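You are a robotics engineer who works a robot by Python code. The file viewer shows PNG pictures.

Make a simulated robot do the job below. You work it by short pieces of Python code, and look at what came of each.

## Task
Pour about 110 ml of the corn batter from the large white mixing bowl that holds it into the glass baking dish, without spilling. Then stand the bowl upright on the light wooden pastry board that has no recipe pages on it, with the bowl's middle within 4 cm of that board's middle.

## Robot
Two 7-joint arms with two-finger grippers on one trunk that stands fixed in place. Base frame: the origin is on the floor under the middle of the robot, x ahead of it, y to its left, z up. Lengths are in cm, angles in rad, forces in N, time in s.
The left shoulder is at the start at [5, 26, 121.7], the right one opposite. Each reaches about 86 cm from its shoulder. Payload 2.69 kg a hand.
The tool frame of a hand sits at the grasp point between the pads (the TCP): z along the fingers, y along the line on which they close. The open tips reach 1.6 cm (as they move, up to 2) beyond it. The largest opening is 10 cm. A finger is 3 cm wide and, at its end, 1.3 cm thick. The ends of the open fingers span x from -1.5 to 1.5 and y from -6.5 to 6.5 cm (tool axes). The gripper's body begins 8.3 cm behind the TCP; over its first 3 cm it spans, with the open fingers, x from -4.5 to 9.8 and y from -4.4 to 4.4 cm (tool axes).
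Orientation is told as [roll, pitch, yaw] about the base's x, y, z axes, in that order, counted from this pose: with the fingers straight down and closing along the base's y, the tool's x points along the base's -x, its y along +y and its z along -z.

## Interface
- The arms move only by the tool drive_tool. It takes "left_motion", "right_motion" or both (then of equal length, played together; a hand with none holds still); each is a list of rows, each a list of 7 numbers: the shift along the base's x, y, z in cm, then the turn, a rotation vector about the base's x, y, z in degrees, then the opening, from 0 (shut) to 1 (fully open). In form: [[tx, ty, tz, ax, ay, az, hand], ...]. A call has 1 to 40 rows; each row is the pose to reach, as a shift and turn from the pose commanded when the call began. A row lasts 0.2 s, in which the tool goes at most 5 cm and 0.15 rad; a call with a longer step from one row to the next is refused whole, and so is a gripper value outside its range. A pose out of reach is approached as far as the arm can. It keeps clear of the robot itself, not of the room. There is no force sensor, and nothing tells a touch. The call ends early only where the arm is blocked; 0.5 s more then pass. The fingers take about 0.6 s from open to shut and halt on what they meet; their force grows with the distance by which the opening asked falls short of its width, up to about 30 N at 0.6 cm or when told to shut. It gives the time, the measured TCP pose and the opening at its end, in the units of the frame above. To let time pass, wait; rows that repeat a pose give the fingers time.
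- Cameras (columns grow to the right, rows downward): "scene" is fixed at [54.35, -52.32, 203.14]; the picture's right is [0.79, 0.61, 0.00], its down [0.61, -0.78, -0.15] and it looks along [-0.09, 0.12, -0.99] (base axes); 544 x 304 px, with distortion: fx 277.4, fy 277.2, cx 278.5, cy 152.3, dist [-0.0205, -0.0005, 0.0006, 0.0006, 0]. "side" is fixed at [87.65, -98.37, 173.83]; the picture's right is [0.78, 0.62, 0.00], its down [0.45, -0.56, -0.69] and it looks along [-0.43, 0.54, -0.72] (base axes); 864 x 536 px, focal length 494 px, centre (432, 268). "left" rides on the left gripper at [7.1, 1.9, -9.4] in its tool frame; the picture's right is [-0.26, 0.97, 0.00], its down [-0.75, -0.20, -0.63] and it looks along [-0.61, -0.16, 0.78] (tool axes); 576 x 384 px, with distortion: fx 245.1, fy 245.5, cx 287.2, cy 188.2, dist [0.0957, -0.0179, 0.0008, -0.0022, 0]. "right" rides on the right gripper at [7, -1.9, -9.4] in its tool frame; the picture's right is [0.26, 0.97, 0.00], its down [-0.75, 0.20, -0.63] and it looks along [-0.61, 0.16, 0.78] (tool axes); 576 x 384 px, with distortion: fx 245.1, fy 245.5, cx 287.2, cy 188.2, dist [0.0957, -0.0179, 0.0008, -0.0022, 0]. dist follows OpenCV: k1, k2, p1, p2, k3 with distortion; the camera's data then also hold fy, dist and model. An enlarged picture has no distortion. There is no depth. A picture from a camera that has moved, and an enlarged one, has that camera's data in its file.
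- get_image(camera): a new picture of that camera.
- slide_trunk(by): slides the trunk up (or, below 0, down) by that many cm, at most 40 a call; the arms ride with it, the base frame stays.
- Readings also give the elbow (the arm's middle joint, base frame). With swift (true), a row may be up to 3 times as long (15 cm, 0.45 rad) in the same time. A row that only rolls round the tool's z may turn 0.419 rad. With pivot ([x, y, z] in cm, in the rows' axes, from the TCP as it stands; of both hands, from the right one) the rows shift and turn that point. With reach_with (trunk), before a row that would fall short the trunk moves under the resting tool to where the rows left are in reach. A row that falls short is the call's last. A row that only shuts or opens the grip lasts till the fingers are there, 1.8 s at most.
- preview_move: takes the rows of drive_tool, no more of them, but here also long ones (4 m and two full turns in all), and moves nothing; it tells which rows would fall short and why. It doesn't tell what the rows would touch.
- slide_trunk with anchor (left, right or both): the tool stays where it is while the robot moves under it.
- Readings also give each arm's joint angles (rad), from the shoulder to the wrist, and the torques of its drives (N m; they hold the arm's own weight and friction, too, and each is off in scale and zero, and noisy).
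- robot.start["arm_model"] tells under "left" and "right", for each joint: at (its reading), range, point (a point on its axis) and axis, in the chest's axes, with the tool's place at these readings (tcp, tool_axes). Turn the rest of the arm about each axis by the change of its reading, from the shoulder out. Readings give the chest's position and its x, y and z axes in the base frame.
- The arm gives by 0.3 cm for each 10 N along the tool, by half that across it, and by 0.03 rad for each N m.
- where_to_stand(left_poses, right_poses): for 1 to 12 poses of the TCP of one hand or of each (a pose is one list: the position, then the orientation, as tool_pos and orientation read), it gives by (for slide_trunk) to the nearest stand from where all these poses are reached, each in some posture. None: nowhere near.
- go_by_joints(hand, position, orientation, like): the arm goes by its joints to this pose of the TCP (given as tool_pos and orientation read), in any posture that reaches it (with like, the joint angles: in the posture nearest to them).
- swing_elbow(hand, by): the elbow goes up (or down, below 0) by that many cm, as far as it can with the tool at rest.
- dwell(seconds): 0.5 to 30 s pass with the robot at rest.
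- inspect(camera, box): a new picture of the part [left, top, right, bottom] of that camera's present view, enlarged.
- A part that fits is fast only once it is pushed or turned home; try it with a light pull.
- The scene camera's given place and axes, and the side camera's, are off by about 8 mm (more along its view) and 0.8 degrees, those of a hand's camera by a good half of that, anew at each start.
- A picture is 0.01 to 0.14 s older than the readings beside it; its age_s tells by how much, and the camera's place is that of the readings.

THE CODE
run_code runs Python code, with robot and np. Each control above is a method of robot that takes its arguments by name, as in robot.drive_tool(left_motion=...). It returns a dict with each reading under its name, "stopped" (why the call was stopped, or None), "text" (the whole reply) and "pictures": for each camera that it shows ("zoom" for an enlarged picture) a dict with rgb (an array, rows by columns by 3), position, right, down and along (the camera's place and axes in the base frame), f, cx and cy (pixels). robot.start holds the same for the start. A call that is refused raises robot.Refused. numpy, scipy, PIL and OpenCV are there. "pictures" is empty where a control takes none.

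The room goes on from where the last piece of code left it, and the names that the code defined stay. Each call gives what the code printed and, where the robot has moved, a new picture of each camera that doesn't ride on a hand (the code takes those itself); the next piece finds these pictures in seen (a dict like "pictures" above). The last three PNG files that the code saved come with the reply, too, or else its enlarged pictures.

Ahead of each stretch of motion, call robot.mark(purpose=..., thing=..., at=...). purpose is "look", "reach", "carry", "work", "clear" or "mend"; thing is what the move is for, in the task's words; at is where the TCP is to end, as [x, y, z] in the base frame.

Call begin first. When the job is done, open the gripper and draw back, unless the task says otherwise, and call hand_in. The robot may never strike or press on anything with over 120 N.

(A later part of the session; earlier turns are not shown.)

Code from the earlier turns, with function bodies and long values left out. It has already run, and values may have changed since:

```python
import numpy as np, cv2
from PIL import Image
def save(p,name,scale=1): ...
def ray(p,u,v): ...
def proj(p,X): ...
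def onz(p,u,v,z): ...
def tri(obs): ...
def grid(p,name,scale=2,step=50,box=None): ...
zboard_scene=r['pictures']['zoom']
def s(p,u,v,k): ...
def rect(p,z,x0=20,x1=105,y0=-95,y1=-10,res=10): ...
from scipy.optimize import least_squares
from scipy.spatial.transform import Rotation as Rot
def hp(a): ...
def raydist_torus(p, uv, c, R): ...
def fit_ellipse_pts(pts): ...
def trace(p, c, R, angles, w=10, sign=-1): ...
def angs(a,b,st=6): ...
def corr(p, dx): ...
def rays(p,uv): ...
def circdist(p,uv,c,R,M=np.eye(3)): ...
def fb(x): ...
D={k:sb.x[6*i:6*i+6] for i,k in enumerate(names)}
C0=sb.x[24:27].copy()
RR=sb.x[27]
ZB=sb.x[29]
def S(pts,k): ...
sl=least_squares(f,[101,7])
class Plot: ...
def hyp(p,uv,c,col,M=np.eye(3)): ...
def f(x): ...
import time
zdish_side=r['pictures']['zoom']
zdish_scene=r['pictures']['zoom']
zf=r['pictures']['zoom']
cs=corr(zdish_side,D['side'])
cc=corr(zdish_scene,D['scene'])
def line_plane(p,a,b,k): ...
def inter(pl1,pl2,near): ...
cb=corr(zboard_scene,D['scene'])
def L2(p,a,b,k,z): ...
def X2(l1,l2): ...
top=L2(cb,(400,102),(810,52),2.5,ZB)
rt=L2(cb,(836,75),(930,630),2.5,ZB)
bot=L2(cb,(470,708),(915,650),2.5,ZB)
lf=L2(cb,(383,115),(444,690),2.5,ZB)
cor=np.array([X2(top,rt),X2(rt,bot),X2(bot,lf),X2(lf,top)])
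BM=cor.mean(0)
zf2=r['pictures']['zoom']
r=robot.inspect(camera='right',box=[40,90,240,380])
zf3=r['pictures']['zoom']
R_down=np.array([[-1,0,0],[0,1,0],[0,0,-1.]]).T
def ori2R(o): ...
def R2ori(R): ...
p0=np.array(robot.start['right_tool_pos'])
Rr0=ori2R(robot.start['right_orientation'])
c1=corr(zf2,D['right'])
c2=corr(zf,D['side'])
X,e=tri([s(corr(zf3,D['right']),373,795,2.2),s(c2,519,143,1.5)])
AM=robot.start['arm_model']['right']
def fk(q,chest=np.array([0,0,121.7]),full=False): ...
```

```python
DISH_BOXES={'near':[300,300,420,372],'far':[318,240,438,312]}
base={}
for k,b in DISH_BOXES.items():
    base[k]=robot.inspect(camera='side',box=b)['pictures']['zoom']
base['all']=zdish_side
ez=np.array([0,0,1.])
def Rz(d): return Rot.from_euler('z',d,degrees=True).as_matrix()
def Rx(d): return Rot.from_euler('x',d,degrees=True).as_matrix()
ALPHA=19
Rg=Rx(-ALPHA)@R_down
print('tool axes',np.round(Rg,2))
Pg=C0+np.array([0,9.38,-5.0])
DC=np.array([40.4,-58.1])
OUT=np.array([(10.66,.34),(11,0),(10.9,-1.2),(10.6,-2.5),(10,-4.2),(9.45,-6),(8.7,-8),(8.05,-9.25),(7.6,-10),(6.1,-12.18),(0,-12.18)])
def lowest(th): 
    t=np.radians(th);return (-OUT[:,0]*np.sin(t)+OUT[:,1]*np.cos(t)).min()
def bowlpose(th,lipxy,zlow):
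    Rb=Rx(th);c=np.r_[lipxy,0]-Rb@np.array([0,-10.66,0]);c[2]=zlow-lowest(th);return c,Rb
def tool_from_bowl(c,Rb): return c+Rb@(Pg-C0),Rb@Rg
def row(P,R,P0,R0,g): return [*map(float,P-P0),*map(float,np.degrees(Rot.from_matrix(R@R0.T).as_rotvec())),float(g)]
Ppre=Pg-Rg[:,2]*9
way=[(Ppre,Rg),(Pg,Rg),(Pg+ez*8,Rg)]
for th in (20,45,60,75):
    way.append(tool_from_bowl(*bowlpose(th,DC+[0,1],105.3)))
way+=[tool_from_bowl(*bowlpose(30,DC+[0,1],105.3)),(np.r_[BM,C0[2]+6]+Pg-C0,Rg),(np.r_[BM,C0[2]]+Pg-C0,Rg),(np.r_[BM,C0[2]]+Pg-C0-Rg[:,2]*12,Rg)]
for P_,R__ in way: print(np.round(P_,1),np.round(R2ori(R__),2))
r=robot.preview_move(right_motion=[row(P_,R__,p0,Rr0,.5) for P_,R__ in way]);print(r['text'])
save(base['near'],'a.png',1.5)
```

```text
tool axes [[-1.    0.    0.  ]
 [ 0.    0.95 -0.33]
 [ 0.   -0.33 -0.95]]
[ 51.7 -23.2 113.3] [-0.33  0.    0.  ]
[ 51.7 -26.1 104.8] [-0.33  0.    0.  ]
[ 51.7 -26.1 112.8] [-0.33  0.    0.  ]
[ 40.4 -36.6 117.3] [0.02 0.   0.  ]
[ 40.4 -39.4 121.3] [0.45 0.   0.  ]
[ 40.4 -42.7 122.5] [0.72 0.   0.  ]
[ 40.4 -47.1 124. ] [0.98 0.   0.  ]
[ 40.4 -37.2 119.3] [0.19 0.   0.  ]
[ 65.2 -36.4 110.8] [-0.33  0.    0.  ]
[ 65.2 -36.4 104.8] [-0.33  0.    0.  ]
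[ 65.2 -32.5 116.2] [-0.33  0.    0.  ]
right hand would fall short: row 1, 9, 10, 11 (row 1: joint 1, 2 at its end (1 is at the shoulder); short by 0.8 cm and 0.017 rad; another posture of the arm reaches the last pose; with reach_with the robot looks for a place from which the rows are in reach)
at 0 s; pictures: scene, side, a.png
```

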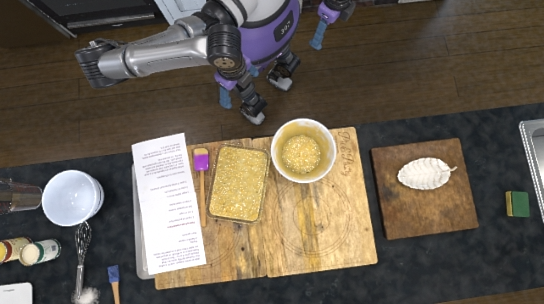

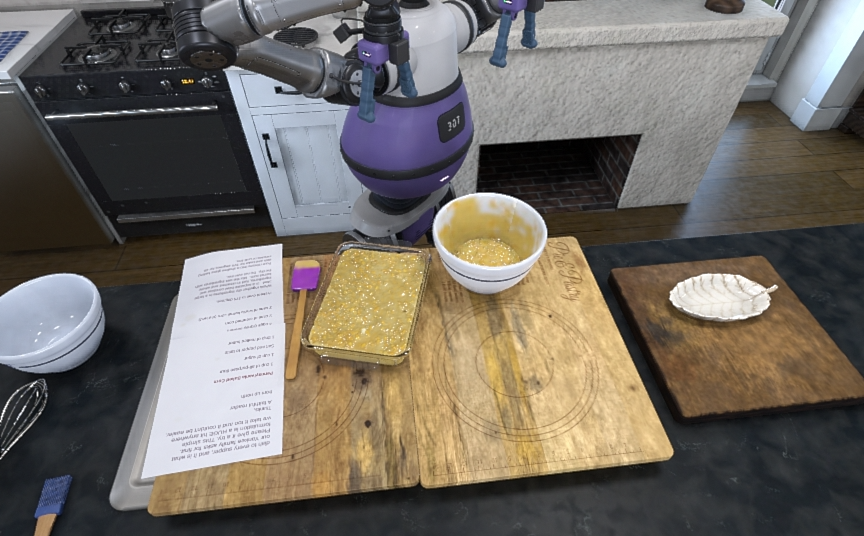

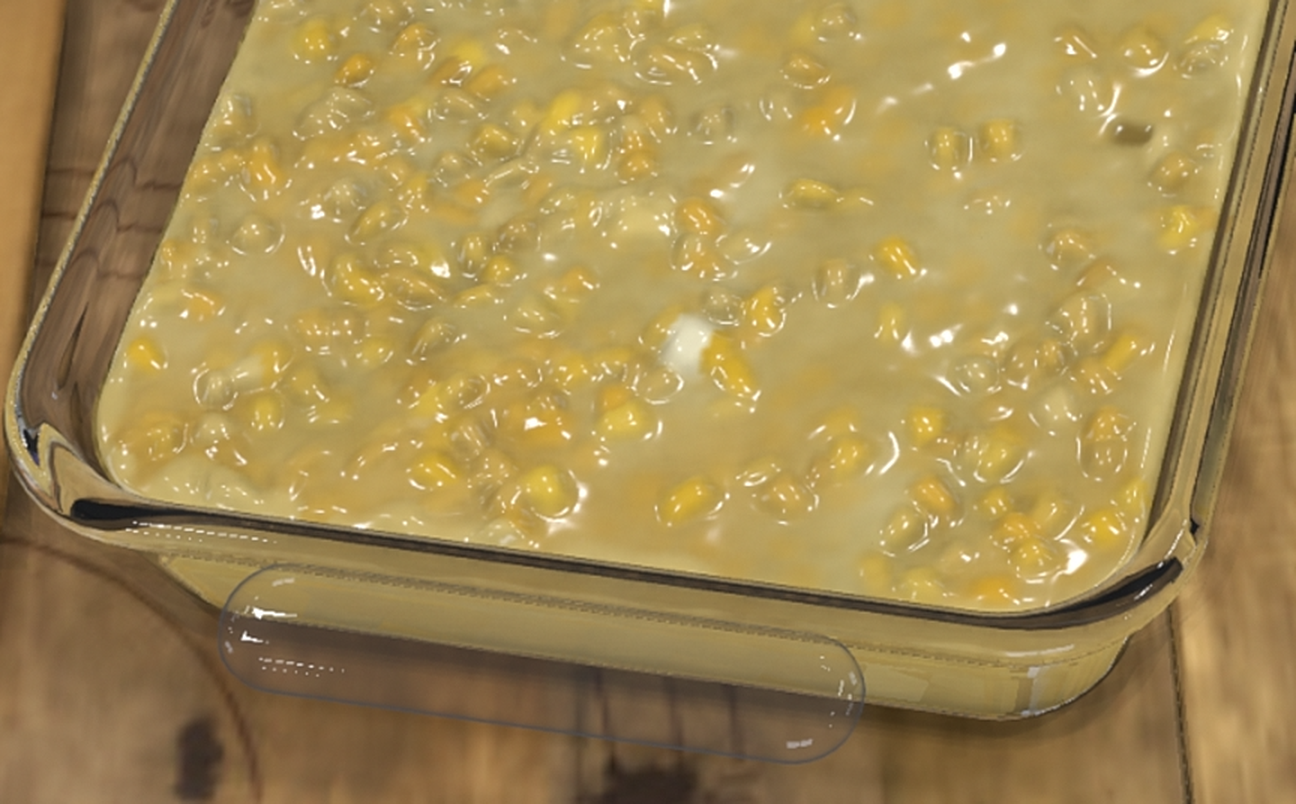

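```python
LO,HI=np.array(AM['range']).T
def ik(P,R,q0,chest=np.array([0,0,121.7]),w=1e-3,qref=None):
    qref=q0 if qref is None else qref
    def f(q):
        p,r=fk(q,chest);return np.r_[(p-P),20*Rot.from_matrix(r@R.T).as_rotvec(),w*(q-qref)]
    so=least_squares(f,np.clip(q0,LO+.02,HI-.02),bounds=(LO+.01,HI-.01))
    return so.x,np.linalg.norm(so.fun[:6])
qs=np.array(robot.start['right_joint angles'])
rng=np.random.default_rng(0)
for idx in (0,1,5,9):
    print('pose',idx,np.round(way[idx][0],1));sols=[]
    for i in range(24):
        q,e=ik(*way[idx],rng.uniform(LO,HI))
        if e<.05: sols.append(q)
    sols.sort(key=lambda q:(q[1]>1.57,q[5]>0,q[0]))
    for q in sols: print('  ',np.round(q,2),np.round(fk(q,full=True)[2][3],0))
```

```text
pose 0 [ 51.7 -23.2 113.3]
   [ 1.77  0.57 -1.53  1.57  1.55 -2.    0.96] [ 33. -42. 128.]
   [ 1.77  0.57 -1.53  1.57  1.55 -2.    0.96] [ 33. -42. 128.]
   [ 1.77  0.57 -1.53  1.57  1.55 -2.    0.96] [ 33. -42. 128.]
   [ 1.77  0.57 -1.53  1.57  1.55 -2.    0.96] [ 33. -42. 128.]
   [ 1.77  0.57 -1.53  1.57 -1.59  2.   -2.19] [ 33. -42. 128.]
   [ 2.02  0.54 -1.88  1.57 -1.38  1.78 -2.21] [ 32. -41. 134.]
   [ 2.06  0.53 -1.94  1.57 -1.35  1.74 -2.21] [ 31. -41. 135.]
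pose 1 [ 51.7 -26.1 104.8]
   [ 1.47  0.65 -1.36  1.64  1.3  -2.    0.92] [ 32. -44. 119.]
   [ 1.8   0.65 -1.81  1.64  1.55 -1.73  0.96] [ 32. -44. 127.]
   [ 1.99  0.59 -2.09  1.64  1.71 -1.56  0.95] [ 31. -43. 132.]
   [ 2.17  0.47 -2.36  1.64  1.9  -1.37  0.9 ] [ 31. -40. 137.]
   [ 2.04  0.56 -2.15  1.64 -1.39  1.51 -2.2 ] [ 31. -42. 134.]
pose 5 [ 40.4 -42.7 122.5]
   [ 1.07  1.27 -0.39  1.55  2.16 -2.    0.56] [ 15. -57. 118.]
   [ 1.07  1.27 -0.39  1.55  2.16 -2.    0.56] [ 15. -57. 118.]
   [ 1.07  1.27 -0.39  1.55  2.16 -2.    0.56] [ 15. -57. 118.]
   [ 1.07  1.27 -0.39  1.55  2.16 -2.    0.56] [ 15. -57. 118.]
   [ 1.9   1.42 -1.45  1.55  2.35 -1.81  0.4 ] [ 12. -58. 124.]
   [ 2.77  0.3   2.49  1.55 -2.62 -1.63 -0.82] [ 18. -37. 150.]
   [ 1.07  1.27 -0.4   1.55 -0.98  2.   -2.58] [ 15. -57. 118.]
   [ 1.46  1.39 -0.94  1.55 -0.86  1.87 -2.69] [ 13. -58. 122.]
   [ 1.77  1.41 -1.3   1.55 -0.81  1.83 -2.73] [ 12. -58. 124.]
   [ 2.24  1.41 -1.84  1.55 -0.75  1.78 -2.78] [ 11. -58. 126.]
   [ 2.36 -0.03  1.98  1.55  0.98  2.    1.92] [ 29. -27. 145.]
   [ 2.36 -0.03  1.98  1.55  0.98  2.    1.92] [ 29. -27. 145.]
   [-0.61  1.75  0.95  1.55  2.44 -1.74  0.32] [ 10. -58. 127.]
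   [-0.26  1.84  0.48  1.55  2.55 -1.66  0.22] [  9. -58. 131.]
   [-0.19  1.89  0.36  1.55 -0.54  1.64 -2.97] [  9. -57. 132.]
pose 9 [ 65.2 -36.4 104.8]
   [ 1.2  -0.08  0.32  0.89 -0.71 -1.94 -0.36] [ 36. -24. 111.]
   [ 1.28  0.36 -0.69  0.89  0.48 -2.    0.13] [ 36. -36. 114.]
   [ 1.28  0.36 -0.69  0.89  0.48 -2.    0.13] [ 36. -36. 114.]
   [ 1.4  -0.32  1.06  0.89 -1.45 -1.65 -0.52] [ 37. -17. 117.]
   [ 1.42  0.46 -1.11  0.89  0.89 -1.89  0.27] [ 35. -39. 118.]
   [ 1.48 -0.36  1.25  0.89 -1.61 -1.57 -0.52] [ 37. -16. 119.]
   [ 1.48  0.48 -1.26  0.89  1.01 -1.84  0.31] [ 35. -40. 120.]
   [ 1.63 -0.38  1.61  0.89 -1.91 -1.43 -0.5 ] [ 36. -16. 123.]
   [ 1.64  0.5  -1.65  0.89  1.34 -1.7   0.37] [ 35. -40. 124.]
   [ 1.66  0.5  -1.68  0.89  1.36 -1.69  0.37] [ 35. -40. 124.]
   [ 1.74 -0.36  1.87  0.89 -2.15 -1.33 -0.45] [ 36. -16. 126.]
   [ 1.25 -0.19  0.59  0.89  2.13  1.84  2.69] [ 37. -21. 113.]
   [ 1.45 -0.34  1.17  0.89  1.6   1.61  2.62] [ 37. -17. 119.]
   [ 1.95  0.36 -2.45  0.89 -1.13  1.39 -2.81] [ 35. -36. 132.]
   [ 1.97  0.32 -2.56  0.89 -1.03  1.35 -2.83] [ 35. -35. 133.]
at 0 s; pictures: none, as the robot has not moved
```

```python
def margin_ik(P,R,q0,chest=np.array([0,0,121.7])):
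    # posture that keeps farthest from the limits
    def f(q):
        p,r=fk(q,chest);m=np.minimum(q-LO,HI-q)
        return np.r_[(p-P),20*Rot.from_matrix(r@R.T).as_rotvec(),0.05*np.exp(-m/0.2)]
    so=least_squares(f,np.clip(q0,LO+.02,HI-.02),bounds=(LO,HI),max_nfev=60)
    return so.x,np.linalg.norm(so.fun[:6]),np.minimum(so.x-LO,HI-so.x).min()
def toolpose(c,Rb,flip): # Rb: bowl frame whose +y points at the grip
    return c+Rb@np.array([0,9.38,-5.]),Rb@Rg@(Rz(180) if flip else np.eye(3))
def pourpose(th,psi,lipxy,zlow):
    Rb=Rz(psi+90)@Rx(th);c=np.r_[lipxy,0]-Rb@np.array([0,-10.66,0]);c[2]=zlow-lowest(th);return c,Rb
t0=time.time()
for flip in (0,1):
  for br,q0 in (('A',np.array([-.5,2.1,.8,1.6,-.8,1.6,-2.4+flip*3.14])),('B',np.array([2.0,.8,-1.9,1.6,-1.2,1.6,-2.3+flip*3.14]))):
    print('flip',flip,br)
    for phi in (70,90,110,130):
        P_,R__=toolpose(C0,Rz(phi-90),flip);q,e,m=margin_ik(P_-R__[:,2]*8,R__,q0);print('  pre',phi,np.round(q,2),round(e,2),round(m,2))
    for psi in (-130,-110,-90):
        q,e,m=margin_ik(*toolpose(*pourpose(70,psi,DC,105.3),flip),q0);print('  pour',psi,np.round(q,2),round(e,2),round(m,2))
    for phi in (90,110,130,160):
        q,e,m=margin_ik(*toolpose(np.r_[BM,C0[2]+5],Rz(phi-90),flip),q0);print('  place',phi,np.round(q,2),round(e,2),round(m,2))
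print(time.time()-t0)
```

```text
flip 0 A
  pre 70 [-1.15  2.57  1.25  1.44 -1.36  1.73 -2.01] 2.87 0.0
  pre 90 [-1.15  2.57  1.29  1.6  -1.42  1.78 -2.2 ] 0.37 0.0
  pre 110 [-0.97  2.49  1.12  1.85 -1.38  1.62 -2.42] 0.0 0.08
  pre 130 [-0.84  2.34  1.04  2.08 -1.43  1.51 -2.7 ] 0.0 0.22
  pour -130 [-0.29  1.65  0.64  1.5  -0.84  1.33 -2.42] 0.0 0.58
  pour -110 [-0.44  1.7   0.74  1.43 -0.65  1.55 -2.71] 0.0 0.29
  pour -90 [-0.84  1.72  1.17  1.37 -0.6   1.83 -2.92] 0.0 0.09
  place 90 [-1.15  2.57  1.02  1.12 -1.43  1.49 -2.71] 2.87 0.0
  place 110 [-1.1   2.54  0.95  1.23 -1.42  1.45 -2.98] 0.0 0.02
  place 130 [-0.94  2.38  0.83  1.59 -1.57  1.29 -3.  ] 3.27 0.0
  place 160 [-0.5   2.57  0.03  1.96 -1.86  0.46 -3.  ] 7.77 0.0
flip 0 B
  pre 70 [ 2.1   0.38 -2.17  1.28 -1.15  1.67 -2.1 ] 0.0 0.33
  pre 90 [ 2.17  0.49 -2.13  1.58 -1.25  1.61 -2.24] 0.0 0.39
  pre 110 [ 2.22  0.63 -2.08  1.85 -1.35  1.57 -2.43] 0.0 0.44
  pre 130 [ 2.23  0.83 -2.01  2.08 -1.46  1.57 -2.69] 0.0 0.31
  pour -130 [ 1.91  1.52 -1.48  1.5  -0.92  1.39 -2.38] 0.0 0.62
  pour -110 [ 1.82  1.48 -1.4   1.43 -0.77  1.62 -2.64] 0.0 0.37
  pour -90 [ 1.76  1.43 -1.34  1.37 -0.68  1.88 -2.85] 0.0 0.13
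  place 90 [ 1.87  0.45 -2.01  0.85 -1.48  1.63 -2.81] 0.0 0.2
  place 110 [ 1.94  0.65 -1.98  1.23 -1.56  1.56 -2.97] 0.0 0.03
  place 130 [ 2.2   0.76 -2.31  1.59 -1.57  1.29 -3.  ] 3.27 0.0
  place 160 [ 2.38  0.88 -2.57  1.94 -1.94  1.05 -3.  ] 9.59 0.0
flip 1 A
  pre 70 [-1.15  2.57  1.25  1.44 -1.36  1.73  1.14] 2.87 0.0
  pre 90 [-1.15  2.57  1.29  1.6  -1.42  1.78  0.94] 0.37 0.0
  pre 110 [-0.97  2.49  1.12  1.85 -1.38  1.62  0.72] 0.0 0.08
  pre 130 [-0.83  2.35  1.03  2.08 -1.42  1.51  0.44] 0.0 0.22
  pour -130 [-0.09  1.69  0.39  1.5  -0.79  1.3   0.69] 0.0 0.71
  pour -110 [-0.1   1.81  0.26  1.43 -0.5   1.48  0.32] 0.0 0.53
  pour -90 [-0.14  2.07 -0.01  1.37 -0.18  1.68 -0.15] 0.0 0.33
  place 90 [-1.15  2.57  1.02  1.12 -1.43  1.49  0.43] 2.87 0.0
  place 110 [-1.09  2.55  0.93  1.23 -1.4   1.44  0.16] 0.0 0.02
  place 130 [-0.95  2.41  0.83  1.46 -1.42  1.3  -0.11] 0.0 0.16
  place 160 [-0.78  2.22  0.66  1.61 -1.38  1.12 -0.71] 0.0 0.35
flip 1 B
  pre 70 [ 2.1   0.38 -2.17  1.28 -1.15  1.67  1.04] 0.0 0.33
  pre 90 [ 2.16  0.49 -2.12  1.58 -1.25  1.62  0.9 ] 0.0 0.39
  pre 110 [ 2.22  0.63 -2.08  1.85 -1.35  1.57  0.71] 0.0 0.43
  pre 130 [ 2.26  0.82 -2.05  2.08 -1.45  1.55  0.44] 0.0 0.44
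  pour -130 [ 1.96  1.52 -1.54  1.5  -0.92  1.38  0.76] 0.0 0.62
  pour -110 [ 2.2   1.48 -1.82  1.43 -0.73  1.6   0.48] 0.0 0.41
  pour -90 [ 2.42  1.42 -2.11  1.37 -0.59  1.82  0.21] 0.0 0.18
  place 90 [ 1.89  0.44 -2.07  0.85 -1.43  1.61  0.33] 0.0 0.4
  place 110 [ 1.96  0.64 -2.02  1.23 -1.54  1.54  0.17] 0.0 0.47
  place 130 [ 1.98  0.83 -1.96  1.46 -1.62  1.48 -0.1 ] 0.0 0.53
  place 160 [ 1.95  1.08 -1.86  1.61 -1.65  1.4  -0.69] 0.0 0.61
9.207620859146118
at 0 s; pictures: none, as the robot has not moved
```

```python
Ppre=Pg-Rg[:,2]*11
qpre,e,m=margin_ik(Ppre,Rg,np.array([2.17,.49,-2.13,1.58,-1.25,1.61,-2.24]));print(qpre,e,m,Ppre)
for t in np.linspace(0,1,11):
    P_,R__,pts,ax=fk(qs+(qpre-qs)*t,full=True);print(round(t,1),np.round(P_,1),np.round(R__[:,2],2),'elbow',np.round(pts[3]),'wrist',np.round(pts[5]))
print(robot.where_to_stand(right_poses=[[*map(float,Ppre),*map(float,R2ori(Rg))]])['text'])
```

```text
[ 2.23118106  0.44571841 -2.14506604  1.53893654 -1.17903637  1.63392528
 -2.26890877] 1.4473755141040234e-05 0.37320472466212884 [ 51.67254964 -22.50924986 115.22283221]
0.0 [ 27.2 -35.2 128.4] [-0. -0. -1.] elbow [  2. -53. 140.] wrist [ 27. -35. 149.]
0.1 [ 28.5 -38.9 126.6] [ 0.04  0.2  -0.98] elbow [  1. -56. 134.] wrist [ 28. -43. 147.]
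0.2 [ 30.6 -40.7 123.7] [ 0.06  0.37 -0.93] elbow [  2. -58. 129.] wrist [ 29. -48. 143.]
0.3 [ 33.5 -40.2 120.5] [ 0.03  0.5  -0.86] elbow [  5. -59. 124.] wrist [ 33. -51. 138.]
0.4 [ 36.9 -37.5 117.7] [-0.03  0.58 -0.81] elbow [ 10. -59. 121.] wrist [ 37. -49. 134.]
0.5 [ 40.1 -33.2 115.5] [-0.11  0.59 -0.8 ] elbow [ 15. -57. 119.] wrist [ 42. -45. 132.]
0.6 [ 42.8 -28.2 114. ] [-0.19  0.52 -0.83] elbow [ 21. -55. 120.] wrist [ 47. -39. 131.]
0.7 [ 44.8 -23.8 112.9] [-0.23  0.39 -0.89] elbow [ 26. -52. 123.] wrist [ 50. -32. 131.]
0.8 [ 46.7 -21.  112.3] [-0.21  0.19 -0.96] elbow [ 29. -48. 128.] wrist [ 51. -25. 132.]
0.9 [ 48.9 -20.5 112.7] [-0.13 -0.06 -0.99] elbow [ 30. -43. 134.] wrist [ 52. -19. 133.]
1.0 [ 51.7 -22.5 115.2] [ 0.   -0.33 -0.95] elbow [ 30. -39. 140.] wrist [ 52. -16. 135.]
by: 0.0
at 0 s; pictures: scene, side
```

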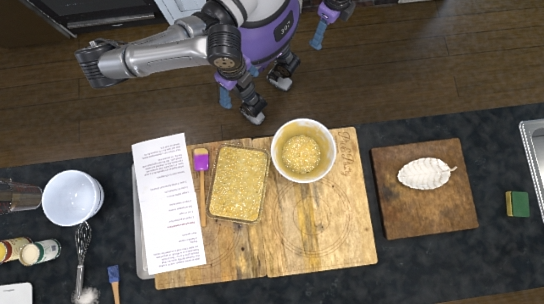

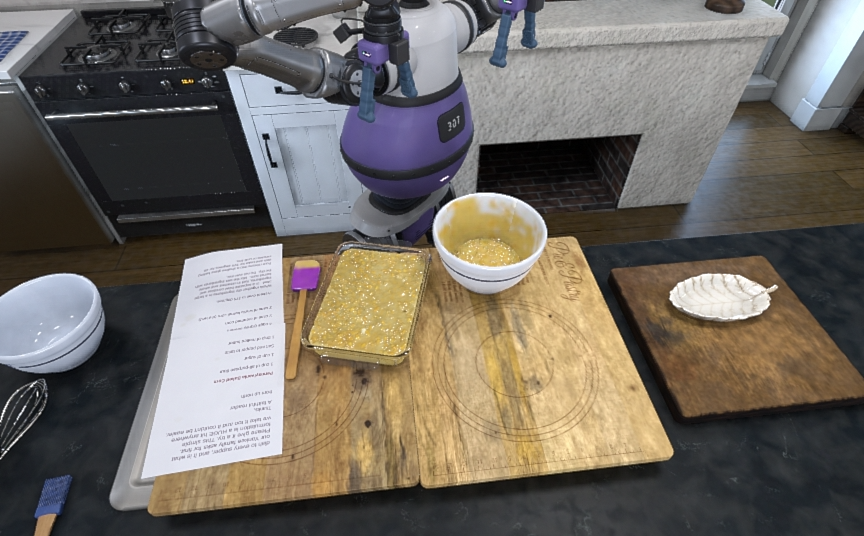

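```python
tips=np.array([[x,y,z] for x in(-1.5,1.5) for y in (-6.5,6.5) for z in (2,)]+[[x,y,-8.3] for x in(-4.5,9.8) for y in (-4.4,4.4)])
leftpts=np.array([[37+x,-7.24+y,131.3+z] for x in (-1.5,1.5) for y in (-6.5,-4) for z in np.arange(-2,9,1.)]+[[37+x,-7.24-4.4,131.3+z] for x in np.arange(-9.8,5,1.) for z in np.arange(8.3,25,2.)])
for Pt,al in ((np.array([51.7,-24.5,121.5]),12),(np.array([51.7,-24.0,120.5]),15),(np.array([51.7,-24.0,122]),19)):
    Rt=Rx(-al)@R_down
    q,e,m=margin_ik(Pt,Rt,qpre);print(np.round(q,2),round(m,2))
    for t in np.linspace(0.3,1,8):
        P_,R__,pts,ax=fk(qs+(q-qs)*t,full=True);W=P_+tips@R__.T
        print('  ',round(t,1),np.round(P_,1),'lowest',round(W[:,2].min(),1),'to left',round(np.linalg.norm(W[:,None]-leftpts,axis=2).min(),1),'wrist to left',round(np.linalg.norm(pts[5]-leftpts,axis=1).min(),1),'fore',round(min(np.linalg.norm(pts[3]+(pts[5]-pts[3])*u-leftpts,axis=1).min() for u in np.linspace(0,1,11)),1))
```

```text
[ 2.35  0.51 -2.16  1.46 -1.06  1.67 -2.41] 0.34
   0.3 [ 33.1 -40.7 122.1] lowest 116.9 to left 21.1 wrist to left 37.8 fore 37.8
   0.4 [ 36.5 -38.4 119.8] lowest 114.1 to left 19.5 wrist to left 37.1 fore 37.1
   0.5 [ 40.  -34.5 118.2] lowest 112.4 to left 16.7 wrist to left 33.7 fore 33.7
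   0.6 [ 42.9 -29.9 117.3] lowest 111.7 to left 14.1 wrist to left 29.0 fore 29.0
   0.7 [ 45.2 -25.8 116.9] lowest 111.8 to left 13.1 wrist to left 24.0 fore 24.0
   0.8 [ 47.3 -23.1 117. ] lowest 113.0 to left 8.8 wrist to left 19.6 fore 19.6
   0.9 [ 49.4 -22.6 118.2] lowest 115.7 to left 6.1 wrist to left 16.0 fore 16.0
   1.0 [ 51.7 -24.5 121.5] lowest 118.2 to left 5.9 wrist to left 13.6 fore 13.3
[ 2.33  0.48 -2.17  1.48 -1.08  1.67 -2.38] 0.34
   0.3 [ 33.2 -40.5 121.7] lowest 116.5 to left 21.0 wrist to left 37.6 fore 37.6
   0.4 [ 36.7 -38.  119.3] lowest 113.7 to left 19.4 wrist to left 36.7 fore 36.7
   0.5 [ 40.  -34.  117.6] lowest 111.9 to left 16.6 wrist to left 33.1 fore 33.1
   0.6 [ 42.9 -29.3 116.6] lowest 111.1 to left 14.2 wrist to left 28.1 fore 28.1
   0.7 [ 45.1 -25.  116.1] lowest 111.2 to left 12.3 wrist to left 22.9 fore 22.9
   0.8 [ 47.1 -22.4 116.1] lowest 112.2 to left 8.0 wrist to left 18.5 fore 18.5
   0.9 [ 49.3 -22.  117.2] lowest 114.9 to left 5.6 wrist to left 14.9 fore 14.9
   1.0 [ 51.7 -24.  120.5] lowest 116.9 to left 5.5 wrist to left 12.7 fore 12.2
[ 2.37  0.42 -2.2   1.44 -1.07  1.71 -2.4 ] 0.3
   0.3 [ 33.3 -40.4 121.6] lowest 116.3 to left 21.0 wrist to left 37.7 fore 37.7
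   0.4 [ 36.8 -37.7 119.2] lowest 113.5 to left 19.1 wrist to left 36.5 fore 36.5
   0.5 [ 40.2 -33.5 117.6] lowest 111.9 to left 16.2 wrist to left 32.6 fore 32.6
   0.6 [ 43.  -28.6 116.7] lowest 111.2 to left 13.7 wrist to left 27.4 fore 27.4
   0.7 [ 45.2 -24.4 116.3] lowest 111.5 to left 11.6 wrist to left 22.1 fore 22.1
   0.8 [ 47.2 -21.8 116.5] lowest 112.9 to left 7.2 wrist to left 17.8 fore 17.8
   0.9 [ 49.4 -21.7 118. ] lowest 115.5 to left 4.8 wrist to left 14.0 fore 14.0
   1.0 [ 51.7 -24.  122. ] lowest 118.0 to left 4.9 wrist to left 11.9 fore 11.2
at 0 s; pictures: none, as the robot has not moved
```

```python
rimpts=C0+np.array([[11*np.cos(a)*k,11*np.sin(a)*k,0.35] for a in np.linspace(0,6.28,48) for k in (1,.6,.2)])
def evalpath(q):
    cb,cl,dev,zmin=99,99,0,999
    Pe=fk(q)[0]
    for t in np.linspace(0.1,1,19):
        P_,R__,pts,ax=fk(qs+(q-qs)*t,full=True);W=P_+tips@R__.T
        cb=min(cb,np.linalg.norm(W[:,None]-rimpts,axis=2).min());cl=min(cl,np.linalg.norm(W[:,None]-leftpts,axis=2).min())
        u=(Pe-p0)/np.linalg.norm(Pe-p0);dv=P_-p0;dev=max(dev,np.linalg.norm(dv-u*(dv@u)));zmin=min(zmin,P_[2])
    return round(cb,1),round(cl,1),round(dev,1),round(zmin,1)
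for Pt,al in (([51.7,-25,125],10),([51.7,-25,127],8),([47,-27,125],8),([44,-28,124],8),([42,-29,125],5)):
    Pt=np.array(Pt,float);Rt=Rx(-al)@R_down
    for j1 in (1.7,2.0,2.3,2.6):
        def f(q):
            p,r=fk(q);return np.r_[(p-Pt),20*Rot.from_matrix(r@Rt.T).as_rotvec(),.3*(q[0]-j1)]
        so=least_squares(f,qpre,bounds=(LO+.05,HI-.05));q=so.x
        print(Pt,al,np.round(q,2),round(np.linalg.norm(so.fun[:6]),2),evalpath(q))
```

```text
[ 51.7 -25.  125. ] 10 [ 2.11  0.59 -1.69  1.39 -1.29  1.96 -2.36] 0.0 (np.float64(3.8), np.float64(6.5), np.float64(11.9), np.float64(118.9))
[ 51.7 -25.  125. ] 10 [ 2.11  0.59 -1.69  1.39 -1.29  1.96 -2.36] 0.0 (np.float64(3.8), np.float64(6.5), np.float64(11.9), np.float64(118.9))
[ 51.7 -25.  125. ] 10 [ 2.3   0.55 -1.99  1.39 -1.11  1.8  -2.42] 0.0 (np.float64(3.4), np.float64(6.5), np.float64(10.5), np.float64(118.8))
[ 51.7 -25.  125. ] 10 [ 2.58  0.34 -2.52  1.39 -0.73  1.54 -2.62] 0.0 (np.float64(2.1), np.float64(4.9), np.float64(11.0), np.float64(117.6))
[ 51.7 -25.  127. ] 8 [ 2.16  0.58 -1.71  1.34 -1.24  1.96 -2.39] 0.0 (np.float64(4.7), np.float64(6.7), np.float64(11.9), np.float64(120.0))
[ 51.7 -25.  127. ] 8 [ 2.16  0.58 -1.71  1.34 -1.24  1.96 -2.39] 0.0 (np.float64(4.7), np.float64(6.7), np.float64(11.9), np.float64(120.0))
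[ 51.7 -25.  127. ] 8 [ 2.3   0.55 -1.95  1.34 -1.1   1.84 -2.44] 0.0 (np.float64(4.2), np.float64(6.7), np.float64(10.8), np.float64(119.8))
[ 51.7 -25.  127. ] 8 [ 2.59  0.34 -2.52  1.34 -0.69  1.57 -2.66] 0.0 (np.float64(2.8), np.float64(5.5), np.float64(11.0), np.float64(118.8))
[ 47. -27. 125.] 8 [ 2.15  0.74 -1.67  1.6  -1.22  1.96 -2.28] 0.0 (np.float64(5.3), np.float64(7.9), np.float64(10.3), np.float64(120.1))
[ 47. -27. 125.] 8 [ 2.16  0.74 -1.67  1.6  -1.22  1.96 -2.28] 0.0 (np.float64(5.3), np.float64(7.9), np.float64(10.3), np.float64(120.1))
[ 47. -27. 125.] 8 [ 2.3   0.72 -1.88  1.6  -1.13  1.85 -2.32] 0.0 (np.float64(4.9), np.float64(7.9), np.float64(9.5), np.float64(120.1))
[ 47. -27. 125.] 8 [ 2.6   0.57 -2.35  1.6  -0.88  1.61 -2.48] 0.0 (np.float64(4.1), np.float64(7.4), np.float64(7.7), np.float64(119.9))
[ 44. -28. 124.] 8 [ 2.16  0.83 -1.66  1.74 -1.2   1.96 -2.22] 0.0 (np.float64(5.9), np.float64(8.8), np.float64(9.4), np.float64(120.1))
[ 44. -28. 124.] 8 [ 2.16  0.83 -1.66  1.74 -1.2   1.96 -2.22] 0.0 (np.float64(5.9), np.float64(8.8), np.float64(9.4), np.float64(120.1))
[ 44. -28. 124.] 8 [ 2.3   0.81 -1.84  1.74 -1.13  1.87 -2.26] 0.0 (np.float64(5.5), np.float64(8.8), np.float64(8.8), np.float64(120.1))
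[ 44. -28. 124.] 8 [ 2.6   0.7  -2.27  1.74 -0.95  1.65 -2.39] 0.0 (np.float64(4.7), np.float64(8.7), np.float64(7.4), np.float64(120.1))
[ 42. -29. 125.] 5 [ 2.2   0.9  -1.65  1.78 -1.14  1.96 -2.21] 0.0 (np.float64(7.3), np.float64(10.7), np.float64(8.8), np.float64(121.1))
[ 42. -29. 125.] 5 [ 2.2   0.9  -1.65  1.78 -1.14  1.96 -2.21] 0.0 (np.float64(7.3), np.float64(10.7), np.float64(8.8), np.float64(121.1))
[ 42. -29. 125.] 5 [ 2.3   0.89 -1.78  1.78 -1.1   1.9  -2.24] 0.0 (np.float64(7.0), np.float64(10.7), np.float64(8.5), np.float64(121.1))
[ 42. -29. 125.] 5 [ 2.6   0.8  -2.19  1.78 -0.96  1.71 -2.36] 0.0 (np.float64(6.0), np.float64(10.1), np.float64(7.4), np.float64(121.0))
at 0 s; pictures: none, as the robot has not moved
```

```python
Pt=np.array([46,-27.5,124.3]);Rt=Rx(-8)@R_down
def f(q):
    p,r=fk(q);return np.r_[(p-Pt),20*Rot.from_matrix(r@Rt.T).as_rotvec(),.3*(q[0]-2.48)]
q=least_squares(f,qpre,bounds=(LO+.05,HI-.05)).x;print(np.round(q,2),evalpath(q))
robot.mark(purpose='reach',thing='large white mixing bowl',at=[round(float(v),1) for v in Pg])
r=robot.go_by_joints(hand='right',position=[float(v) for v in Pt],orientation=[float(v) for v in R2ori(Rt)],like=[float(v) for v in q]);print(r['text'])
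last=r
h1=robot.get_image(camera='right')['pictures']['right'];save(h1,'a.png',2)
```

```text
[ 2.48  0.69 -2.14  1.65 -1.01  1.71 -2.38] (np.float64(4.4), np.float64(8.3), np.float64(8.2), np.float64(119.9))
Traceback (most recent call last):
  File "code23", line 7, in <module>
    r=robot.go_by_joints(hand='right',position=[float(v) for v in Pt],orientation=[float(v) for v in R2ori(Rt)],like=[float(v) for v in q]);print(r['text'])
Refused: it found no way there; nothing moved
at 0 s; pictures: scene, side
```

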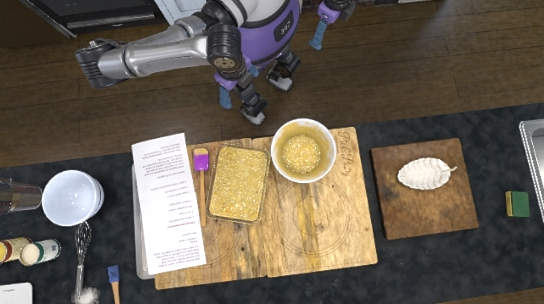

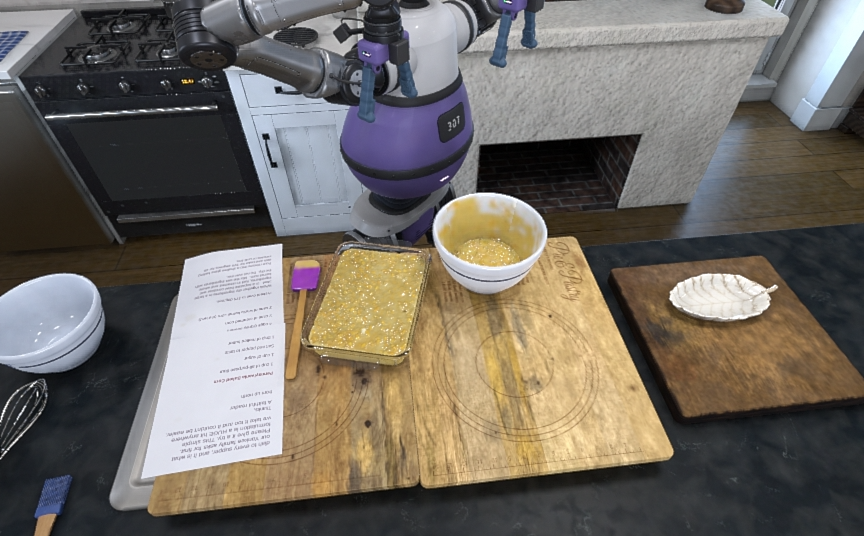

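```python
def post(Pt,Rt,j1):
    def f(q):
        p,r=fk(q);return np.r_[(p-Pt),20*Rot.from_matrix(r@Rt.T).as_rotvec(),.3*(q[0]-j1)]
    return least_squares(f,qpre,bounds=(LO+.05,HI-.05)).x
for Pt,al in (([43,-30,124],5),([41,-31,124],3),([40,-32,124],3),([38,-33,124],0),([40,-32,122],3)):
    for j1 in (2.3,2.5):
        q=post(np.array(Pt,float),Rx(-al)@R_down,j1);print(Pt,al,np.round(q,2),[float(v) for v in evalpath(q)])
```

```text
[43, -30, 124] 5 [ 2.3   0.9  -1.82  1.77 -1.13  1.87 -2.29] [6.1, 11.4, 8.6, 120.4]
[43, -30, 124] 5 [ 2.5   0.85 -2.09  1.77 -1.03  1.75 -2.36] [5.4, 11.4, 7.8, 120.3]
[41, -31, 124] 3 [ 2.3   0.98 -1.78  1.83 -1.11  1.89 -2.27] [7.1, 13.2, 8.3, 120.7]
[41, -31, 124] 3 [ 2.5   0.94 -2.04  1.83 -1.03  1.78 -2.33] [6.3, 12.6, 7.7, 120.7]
[40, -32, 124] 3 [ 2.3   1.02 -1.76  1.86 -1.11  1.91 -2.27] [7.6, 14.1, 8.2, 120.8]
[40, -32, 124] 3 [ 2.5   0.99 -2.02  1.86 -1.05  1.81 -2.33] [6.9, 13.5, 7.7, 120.7]
[38, -33, 124] 0 [ 2.3   1.11 -1.72  1.91 -1.08  1.93 -2.27] [8.9, 14.7, 7.9, 121.3]
[38, -33, 124] 0 [ 2.5   1.08 -1.97  1.91 -1.03  1.84 -2.32] [8.1, 14.2, 7.5, 121.1]
[40, -32, 122] 3 [ 2.3   1.04 -1.81  1.9  -1.13  1.86 -2.27] [6.5, 14.4, 8.1, 119.7]
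[40, -32, 122] 3 [ 2.5   1.   -2.06  1.9  -1.06  1.76 -2.33] [5.8, 14.3, 7.5, 119.6]
at 0 s; pictures: none, as the robot has not moved
```

```python
Pt=np.array([40,-32,123.]);Rt=Rx(-3)@R_down
q=post(Pt,Rt,2.42);print(np.round(q,2),evalpath(q))
robot.mark(purpose='reach',thing='large white mixing bowl',at=[round(float(v),1) for v in Pg])
try:
    r=robot.go_by_joints(hand='right',position=[float(v) for v in Pt],orientation=[float(v) for v in R2ori(Rt)],like=[float(v) for v in q]);print(r['text'])
    last=r
    h1=robot.get_image(camera='right')['pictures']['right'];save(h1,'a.png',2)
except robot.Refused as e: print('refused',e)
```

```text
[ 2.42  1.01 -1.94  1.88 -1.08  1.83 -2.3 ] (np.float64(6.6), np.float64(14.3), np.float64(7.8), np.float64(120.2))
time: 4.5
left_tool_pos: [36.98, -7.24, 131.27]
left_orientation: [0.0, -0.003, 0.0]
left_finger_gap: 9.98
left_joint angles: [2.253, -0.038, -1.475, 1.253, 2.215, -1.819, 1.408]
left_joint torques: [10.01, 3.15, 6.03, -3.8, 0.16, 0.04, -0.06]
left_elbow: [30.5, 22.72, 142.74]
right_tool_pos: [39.97, -31.94, 122.96]
right_orientation: [-0.055, 0.001, -0.003]
right_finger_gap: 10.0
right_joint angles: [2.37, 1.021, -1.878, 1.883, -1.101, 1.854, -2.286]
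right_joint torques: [11.19, -5.79, 6.63, -2.75, 0.01, 0.26, -0.07]
right_elbow: [18.6, -52.95, 134.99]
trunk travel left (down, up): [-27.5, 4.8]
chest position: [-0.17, 0.03, 121.92]
chest axes: [[1.0, 0.0, 0.0001], [0.0, 1.0, -0.0001], [-0.0001, 0.0001, 1.0]]
at 5 s; pictures: scene, side, a.png
```

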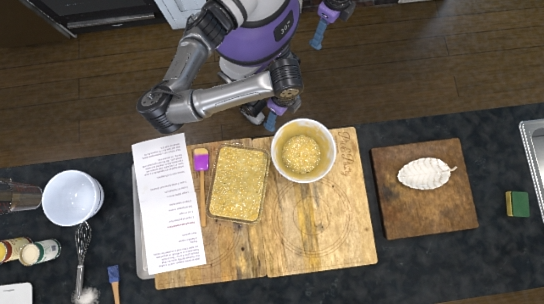

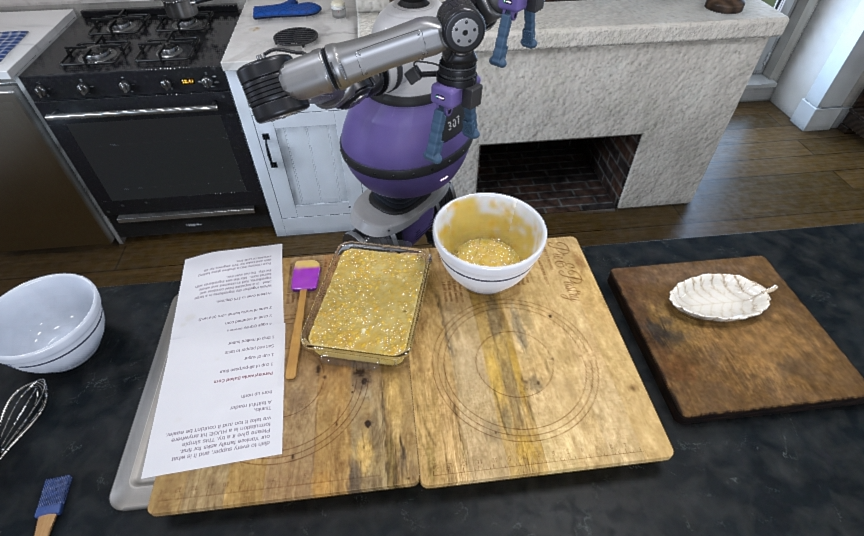

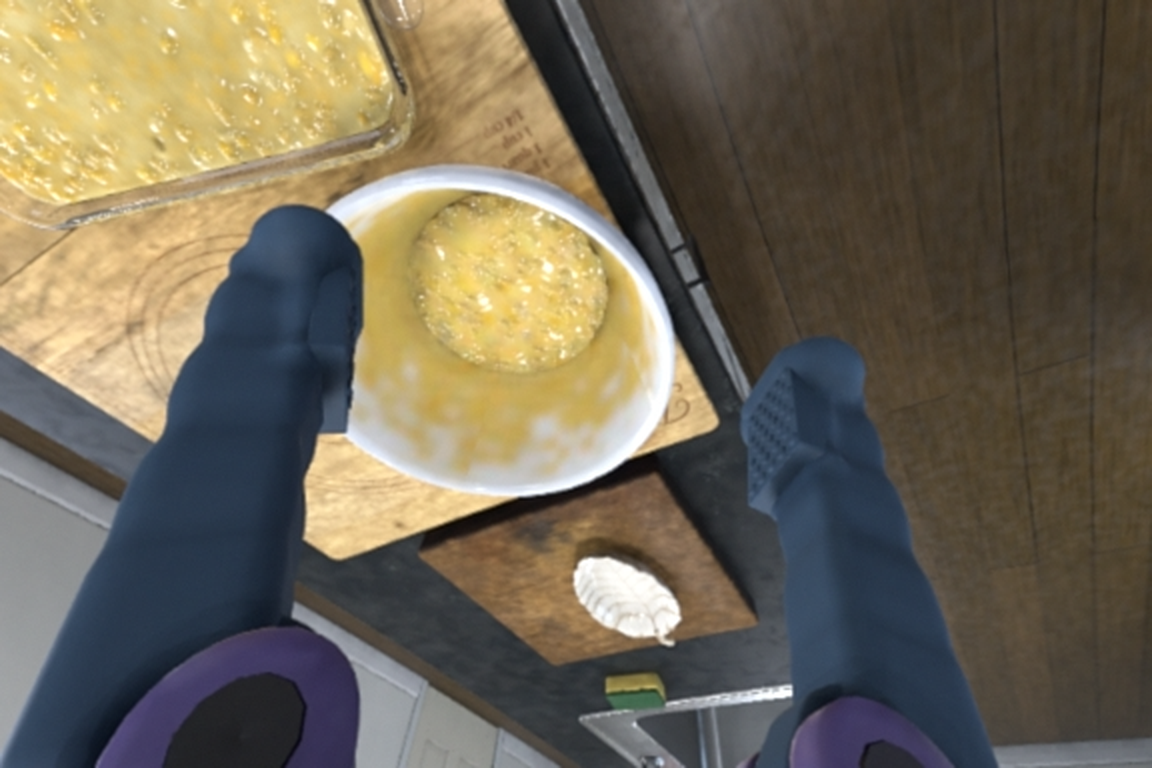

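```python
z=robot.inspect(camera='right',box=[150,70,350,260])['pictures']['zoom'];zr2=z
zc=corr(z,D['right'])
T=trace(zc,C0,RR+.34,angs(-65,215),8)
e=circdist(zc,T,C0,RR)-.34;print(np.round(e,2))
so=least_squares(lambda x:circdist(zc,T,x,RR)-.34,C0,loss='soft_l1',f_scale=.05);print(so.x-C0)
im=z['rgb'].copy()
t=np.linspace(0,2*np.pi,90)
for c_,R__ in ((C0,RR+.34),(np.r_[C0[:2],sl.x[0]],sl.x[1])):
    for u,v in proj(zc,c_+np.stack([R__*np.cos(t),R__*np.sin(t),0*t],1)): cv2.circle(im,(int(round(u)),int(round(v))),1,(255,0,0),-1)
Image.fromarray(im).resize((1152,768)).save('a.png')
Pc=Pt.copy();Rc=Rt.copy()
PSI=-110
way=[(Ppre,Rg),(Pg,Rg),(Pg+ez*8,Rg)]
for th in (20,45,60,70,80): way.append(toolpose(*pourpose(th,PSI,DC+[0.3,1],105.3),0))
way+=[toolpose(*pourpose(30,PSI,DC+[0.3,1],105.3),0),(np.r_[BM,C0[2]+6]+Pg-C0,Rg),(np.r_[BM,C0[2]]+Pg-C0,Rg),(np.r_[BM,C0[2]]+Pg-C0-Rg[:,2]*12,Rg)]
r=robot.preview_move(right_motion=[row(P_,R__,Pc,Rc,.5) for P_,R__ in way]);print(r['text'])
```

```text
[-0.44 -0.54  0.32 -0.59 -0.05 -0.04 -0.05 -0.07 -0.06 -0.04 -0.05 -0.04
 -0.05 -0.05  0.18 -0.01 -0.   -0.    0.01  0.02  0.02  0.03  0.03  0.01
  0.02  0.03  0.04  0.03  0.03  0.02  0.03  0.08  0.1   0.13  0.2   0.27
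  0.34 -0.36 -0.37 -0.36 -0.36 -0.35 -0.35  0.3   0.28  0.19  0.12]
[-0.04916278  0.05574288 -0.01374668]
every row is in reach
at 5 s; pictures: scene, side, a.png
```

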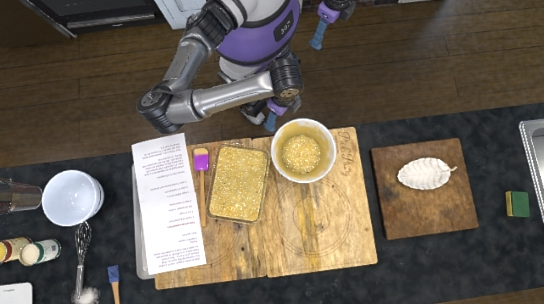

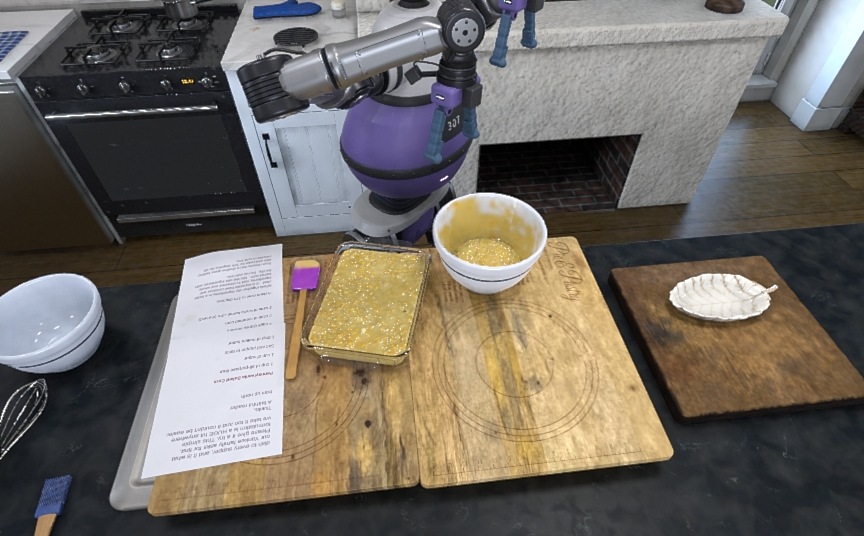

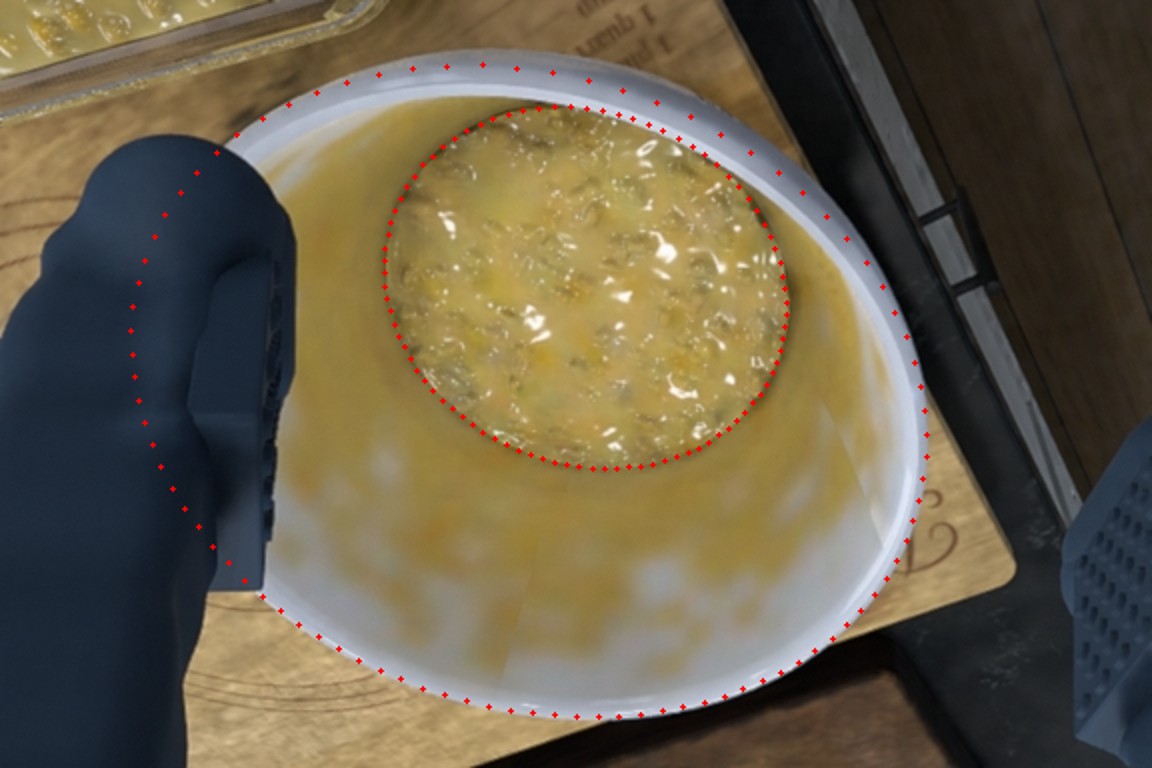

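```python
from scipy.spatial.transform import Slerp
def ease(t): return t*t*(3-2*t)
def slerp(Ra,Rb,u): return Rot.from_rotvec(Rot.from_matrix(Rb@Ra.T).as_rotvec()*u).as_matrix()@Ra
log=[]
def play(poses,grips,show=True):
    global Pc,Rc,last
    grips=np.broadcast_to(grips,len(poses))
    rows=[row(P_,R__,Pc,Rc,g) for (P_,R__),g in zip(poses,grips)]
    r=robot.drive_tool(right_motion=rows);last=r
    if r['stopped'] is None: Pc,Rc=np.array(poses[-1][0]),np.array(poses[-1][1])
    Pm=np.array(r['right_tool_pos']);Rm=ori2R(r['right_orientation'])
    log.append((r['time'],Pm,Rm,r['right_joint angles'],r['right_joint torques']))
    if show: print('t',r['time'],'stopped',r['stopped'],'pos',Pm,'err',np.round(Pm-poses[-1][0],2),'rot err',np.round(np.degrees(Rot.from_matrix(Rm@poses[-1][1].T).as_rotvec()),2),'gap',r['right_finger_gap'],'\n q',r['right_joint angles'],'tau',r['right_joint torques'],'chest',r['chest position'])
    return r
def resample(pts,us):
    pts=np.array(pts);L=np.r_[0,np.cumsum(np.linalg.norm(np.diff(pts,axis=0),axis=1))]
    return np.stack([np.interp(us*L[-1],L,pts[:,i]) for i in range(3)],1),L[-1]
def bez(cp,n=60):
    cp=[np.array(c,float) for c in cp];t=np.linspace(0,1,n)[:,None]
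    while len(cp)>1: cp=[a*(1-t)+b*t for a,b in zip(cp[:-1],cp[1:])]
    return cp[0]
J=Pg-Rg[:,2]*7.5
pts=np.vstack([bez([Pc,Pc+[6,4.5,-1],J-Rg[:,2]*6,J]),Pg])
N=15;us=ease(np.arange(1,N+1)/N)
PP,L=resample(pts,us);uj=1-8.5/L
poses=[(P_,slerp(Rc,Rg,min(1,u/uj))) for P_,u in zip(PP,us)]
gr=[1-.58*min(1,u/(uj*.8)) for u in us]
for (P_,R__),g in zip(poses,gr): print(np.round(P_,1),round(g,2))
robot.mark(purpose='reach',thing='large white mixing bowl',at=[round(float(v),1) for v in Pg])
r=play(poses,gr)
h2=robot.get_image(camera='right')['pictures']['right'];save(h2,'a.png',2)
zb2=robot.inspect(camera='side',box=[420,150,560,305])['pictures']['zoom'];save(zb2,'b.png',1.5)
```

```text
[ 40.3 -31.8 123. ] 0.99
[ 41.1 -31.2 122.8] 0.95
[ 42.2 -30.3 122.5] 0.89
[ 43.7 -29.1 121.9] 0.82
[ 45.4 -27.7 121.1] 0.73
[ 47.1 -26.2 120. ] 0.63
[ 48.8 -24.8 118.5] 0.53
[ 50.4 -23.7 116.5] 0.42
[ 51.4 -23.3 114.1] 0.42
[ 51.7 -23.8 111.6] 0.42
[ 51.7 -24.5 109.4] 0.42
[ 51.7 -25.2 107.5] 0.42
[ 51.7 -25.7 106.1] 0.42
[ 51.7 -26.  105.2] 0.42
[ 51.7 -26.1 104.8] 0.42
t 7.9 stopped None pos [ 51.66 -26.14 104.7 ] err [-0.01 -0.05 -0.12] rot err [-0.08 -0.06 -0.11] gap 4.22 
 q [1.988, 0.588, -2.084, 1.644, -1.435, 1.559, -2.192] tau [17.44, -0.75, 6.58, -2.19, -0.16, 0.37, -0.17] chest [-0.16, 0.02, 121.92]
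at 8 s; pictures: scene, side, a.png, b.png
```

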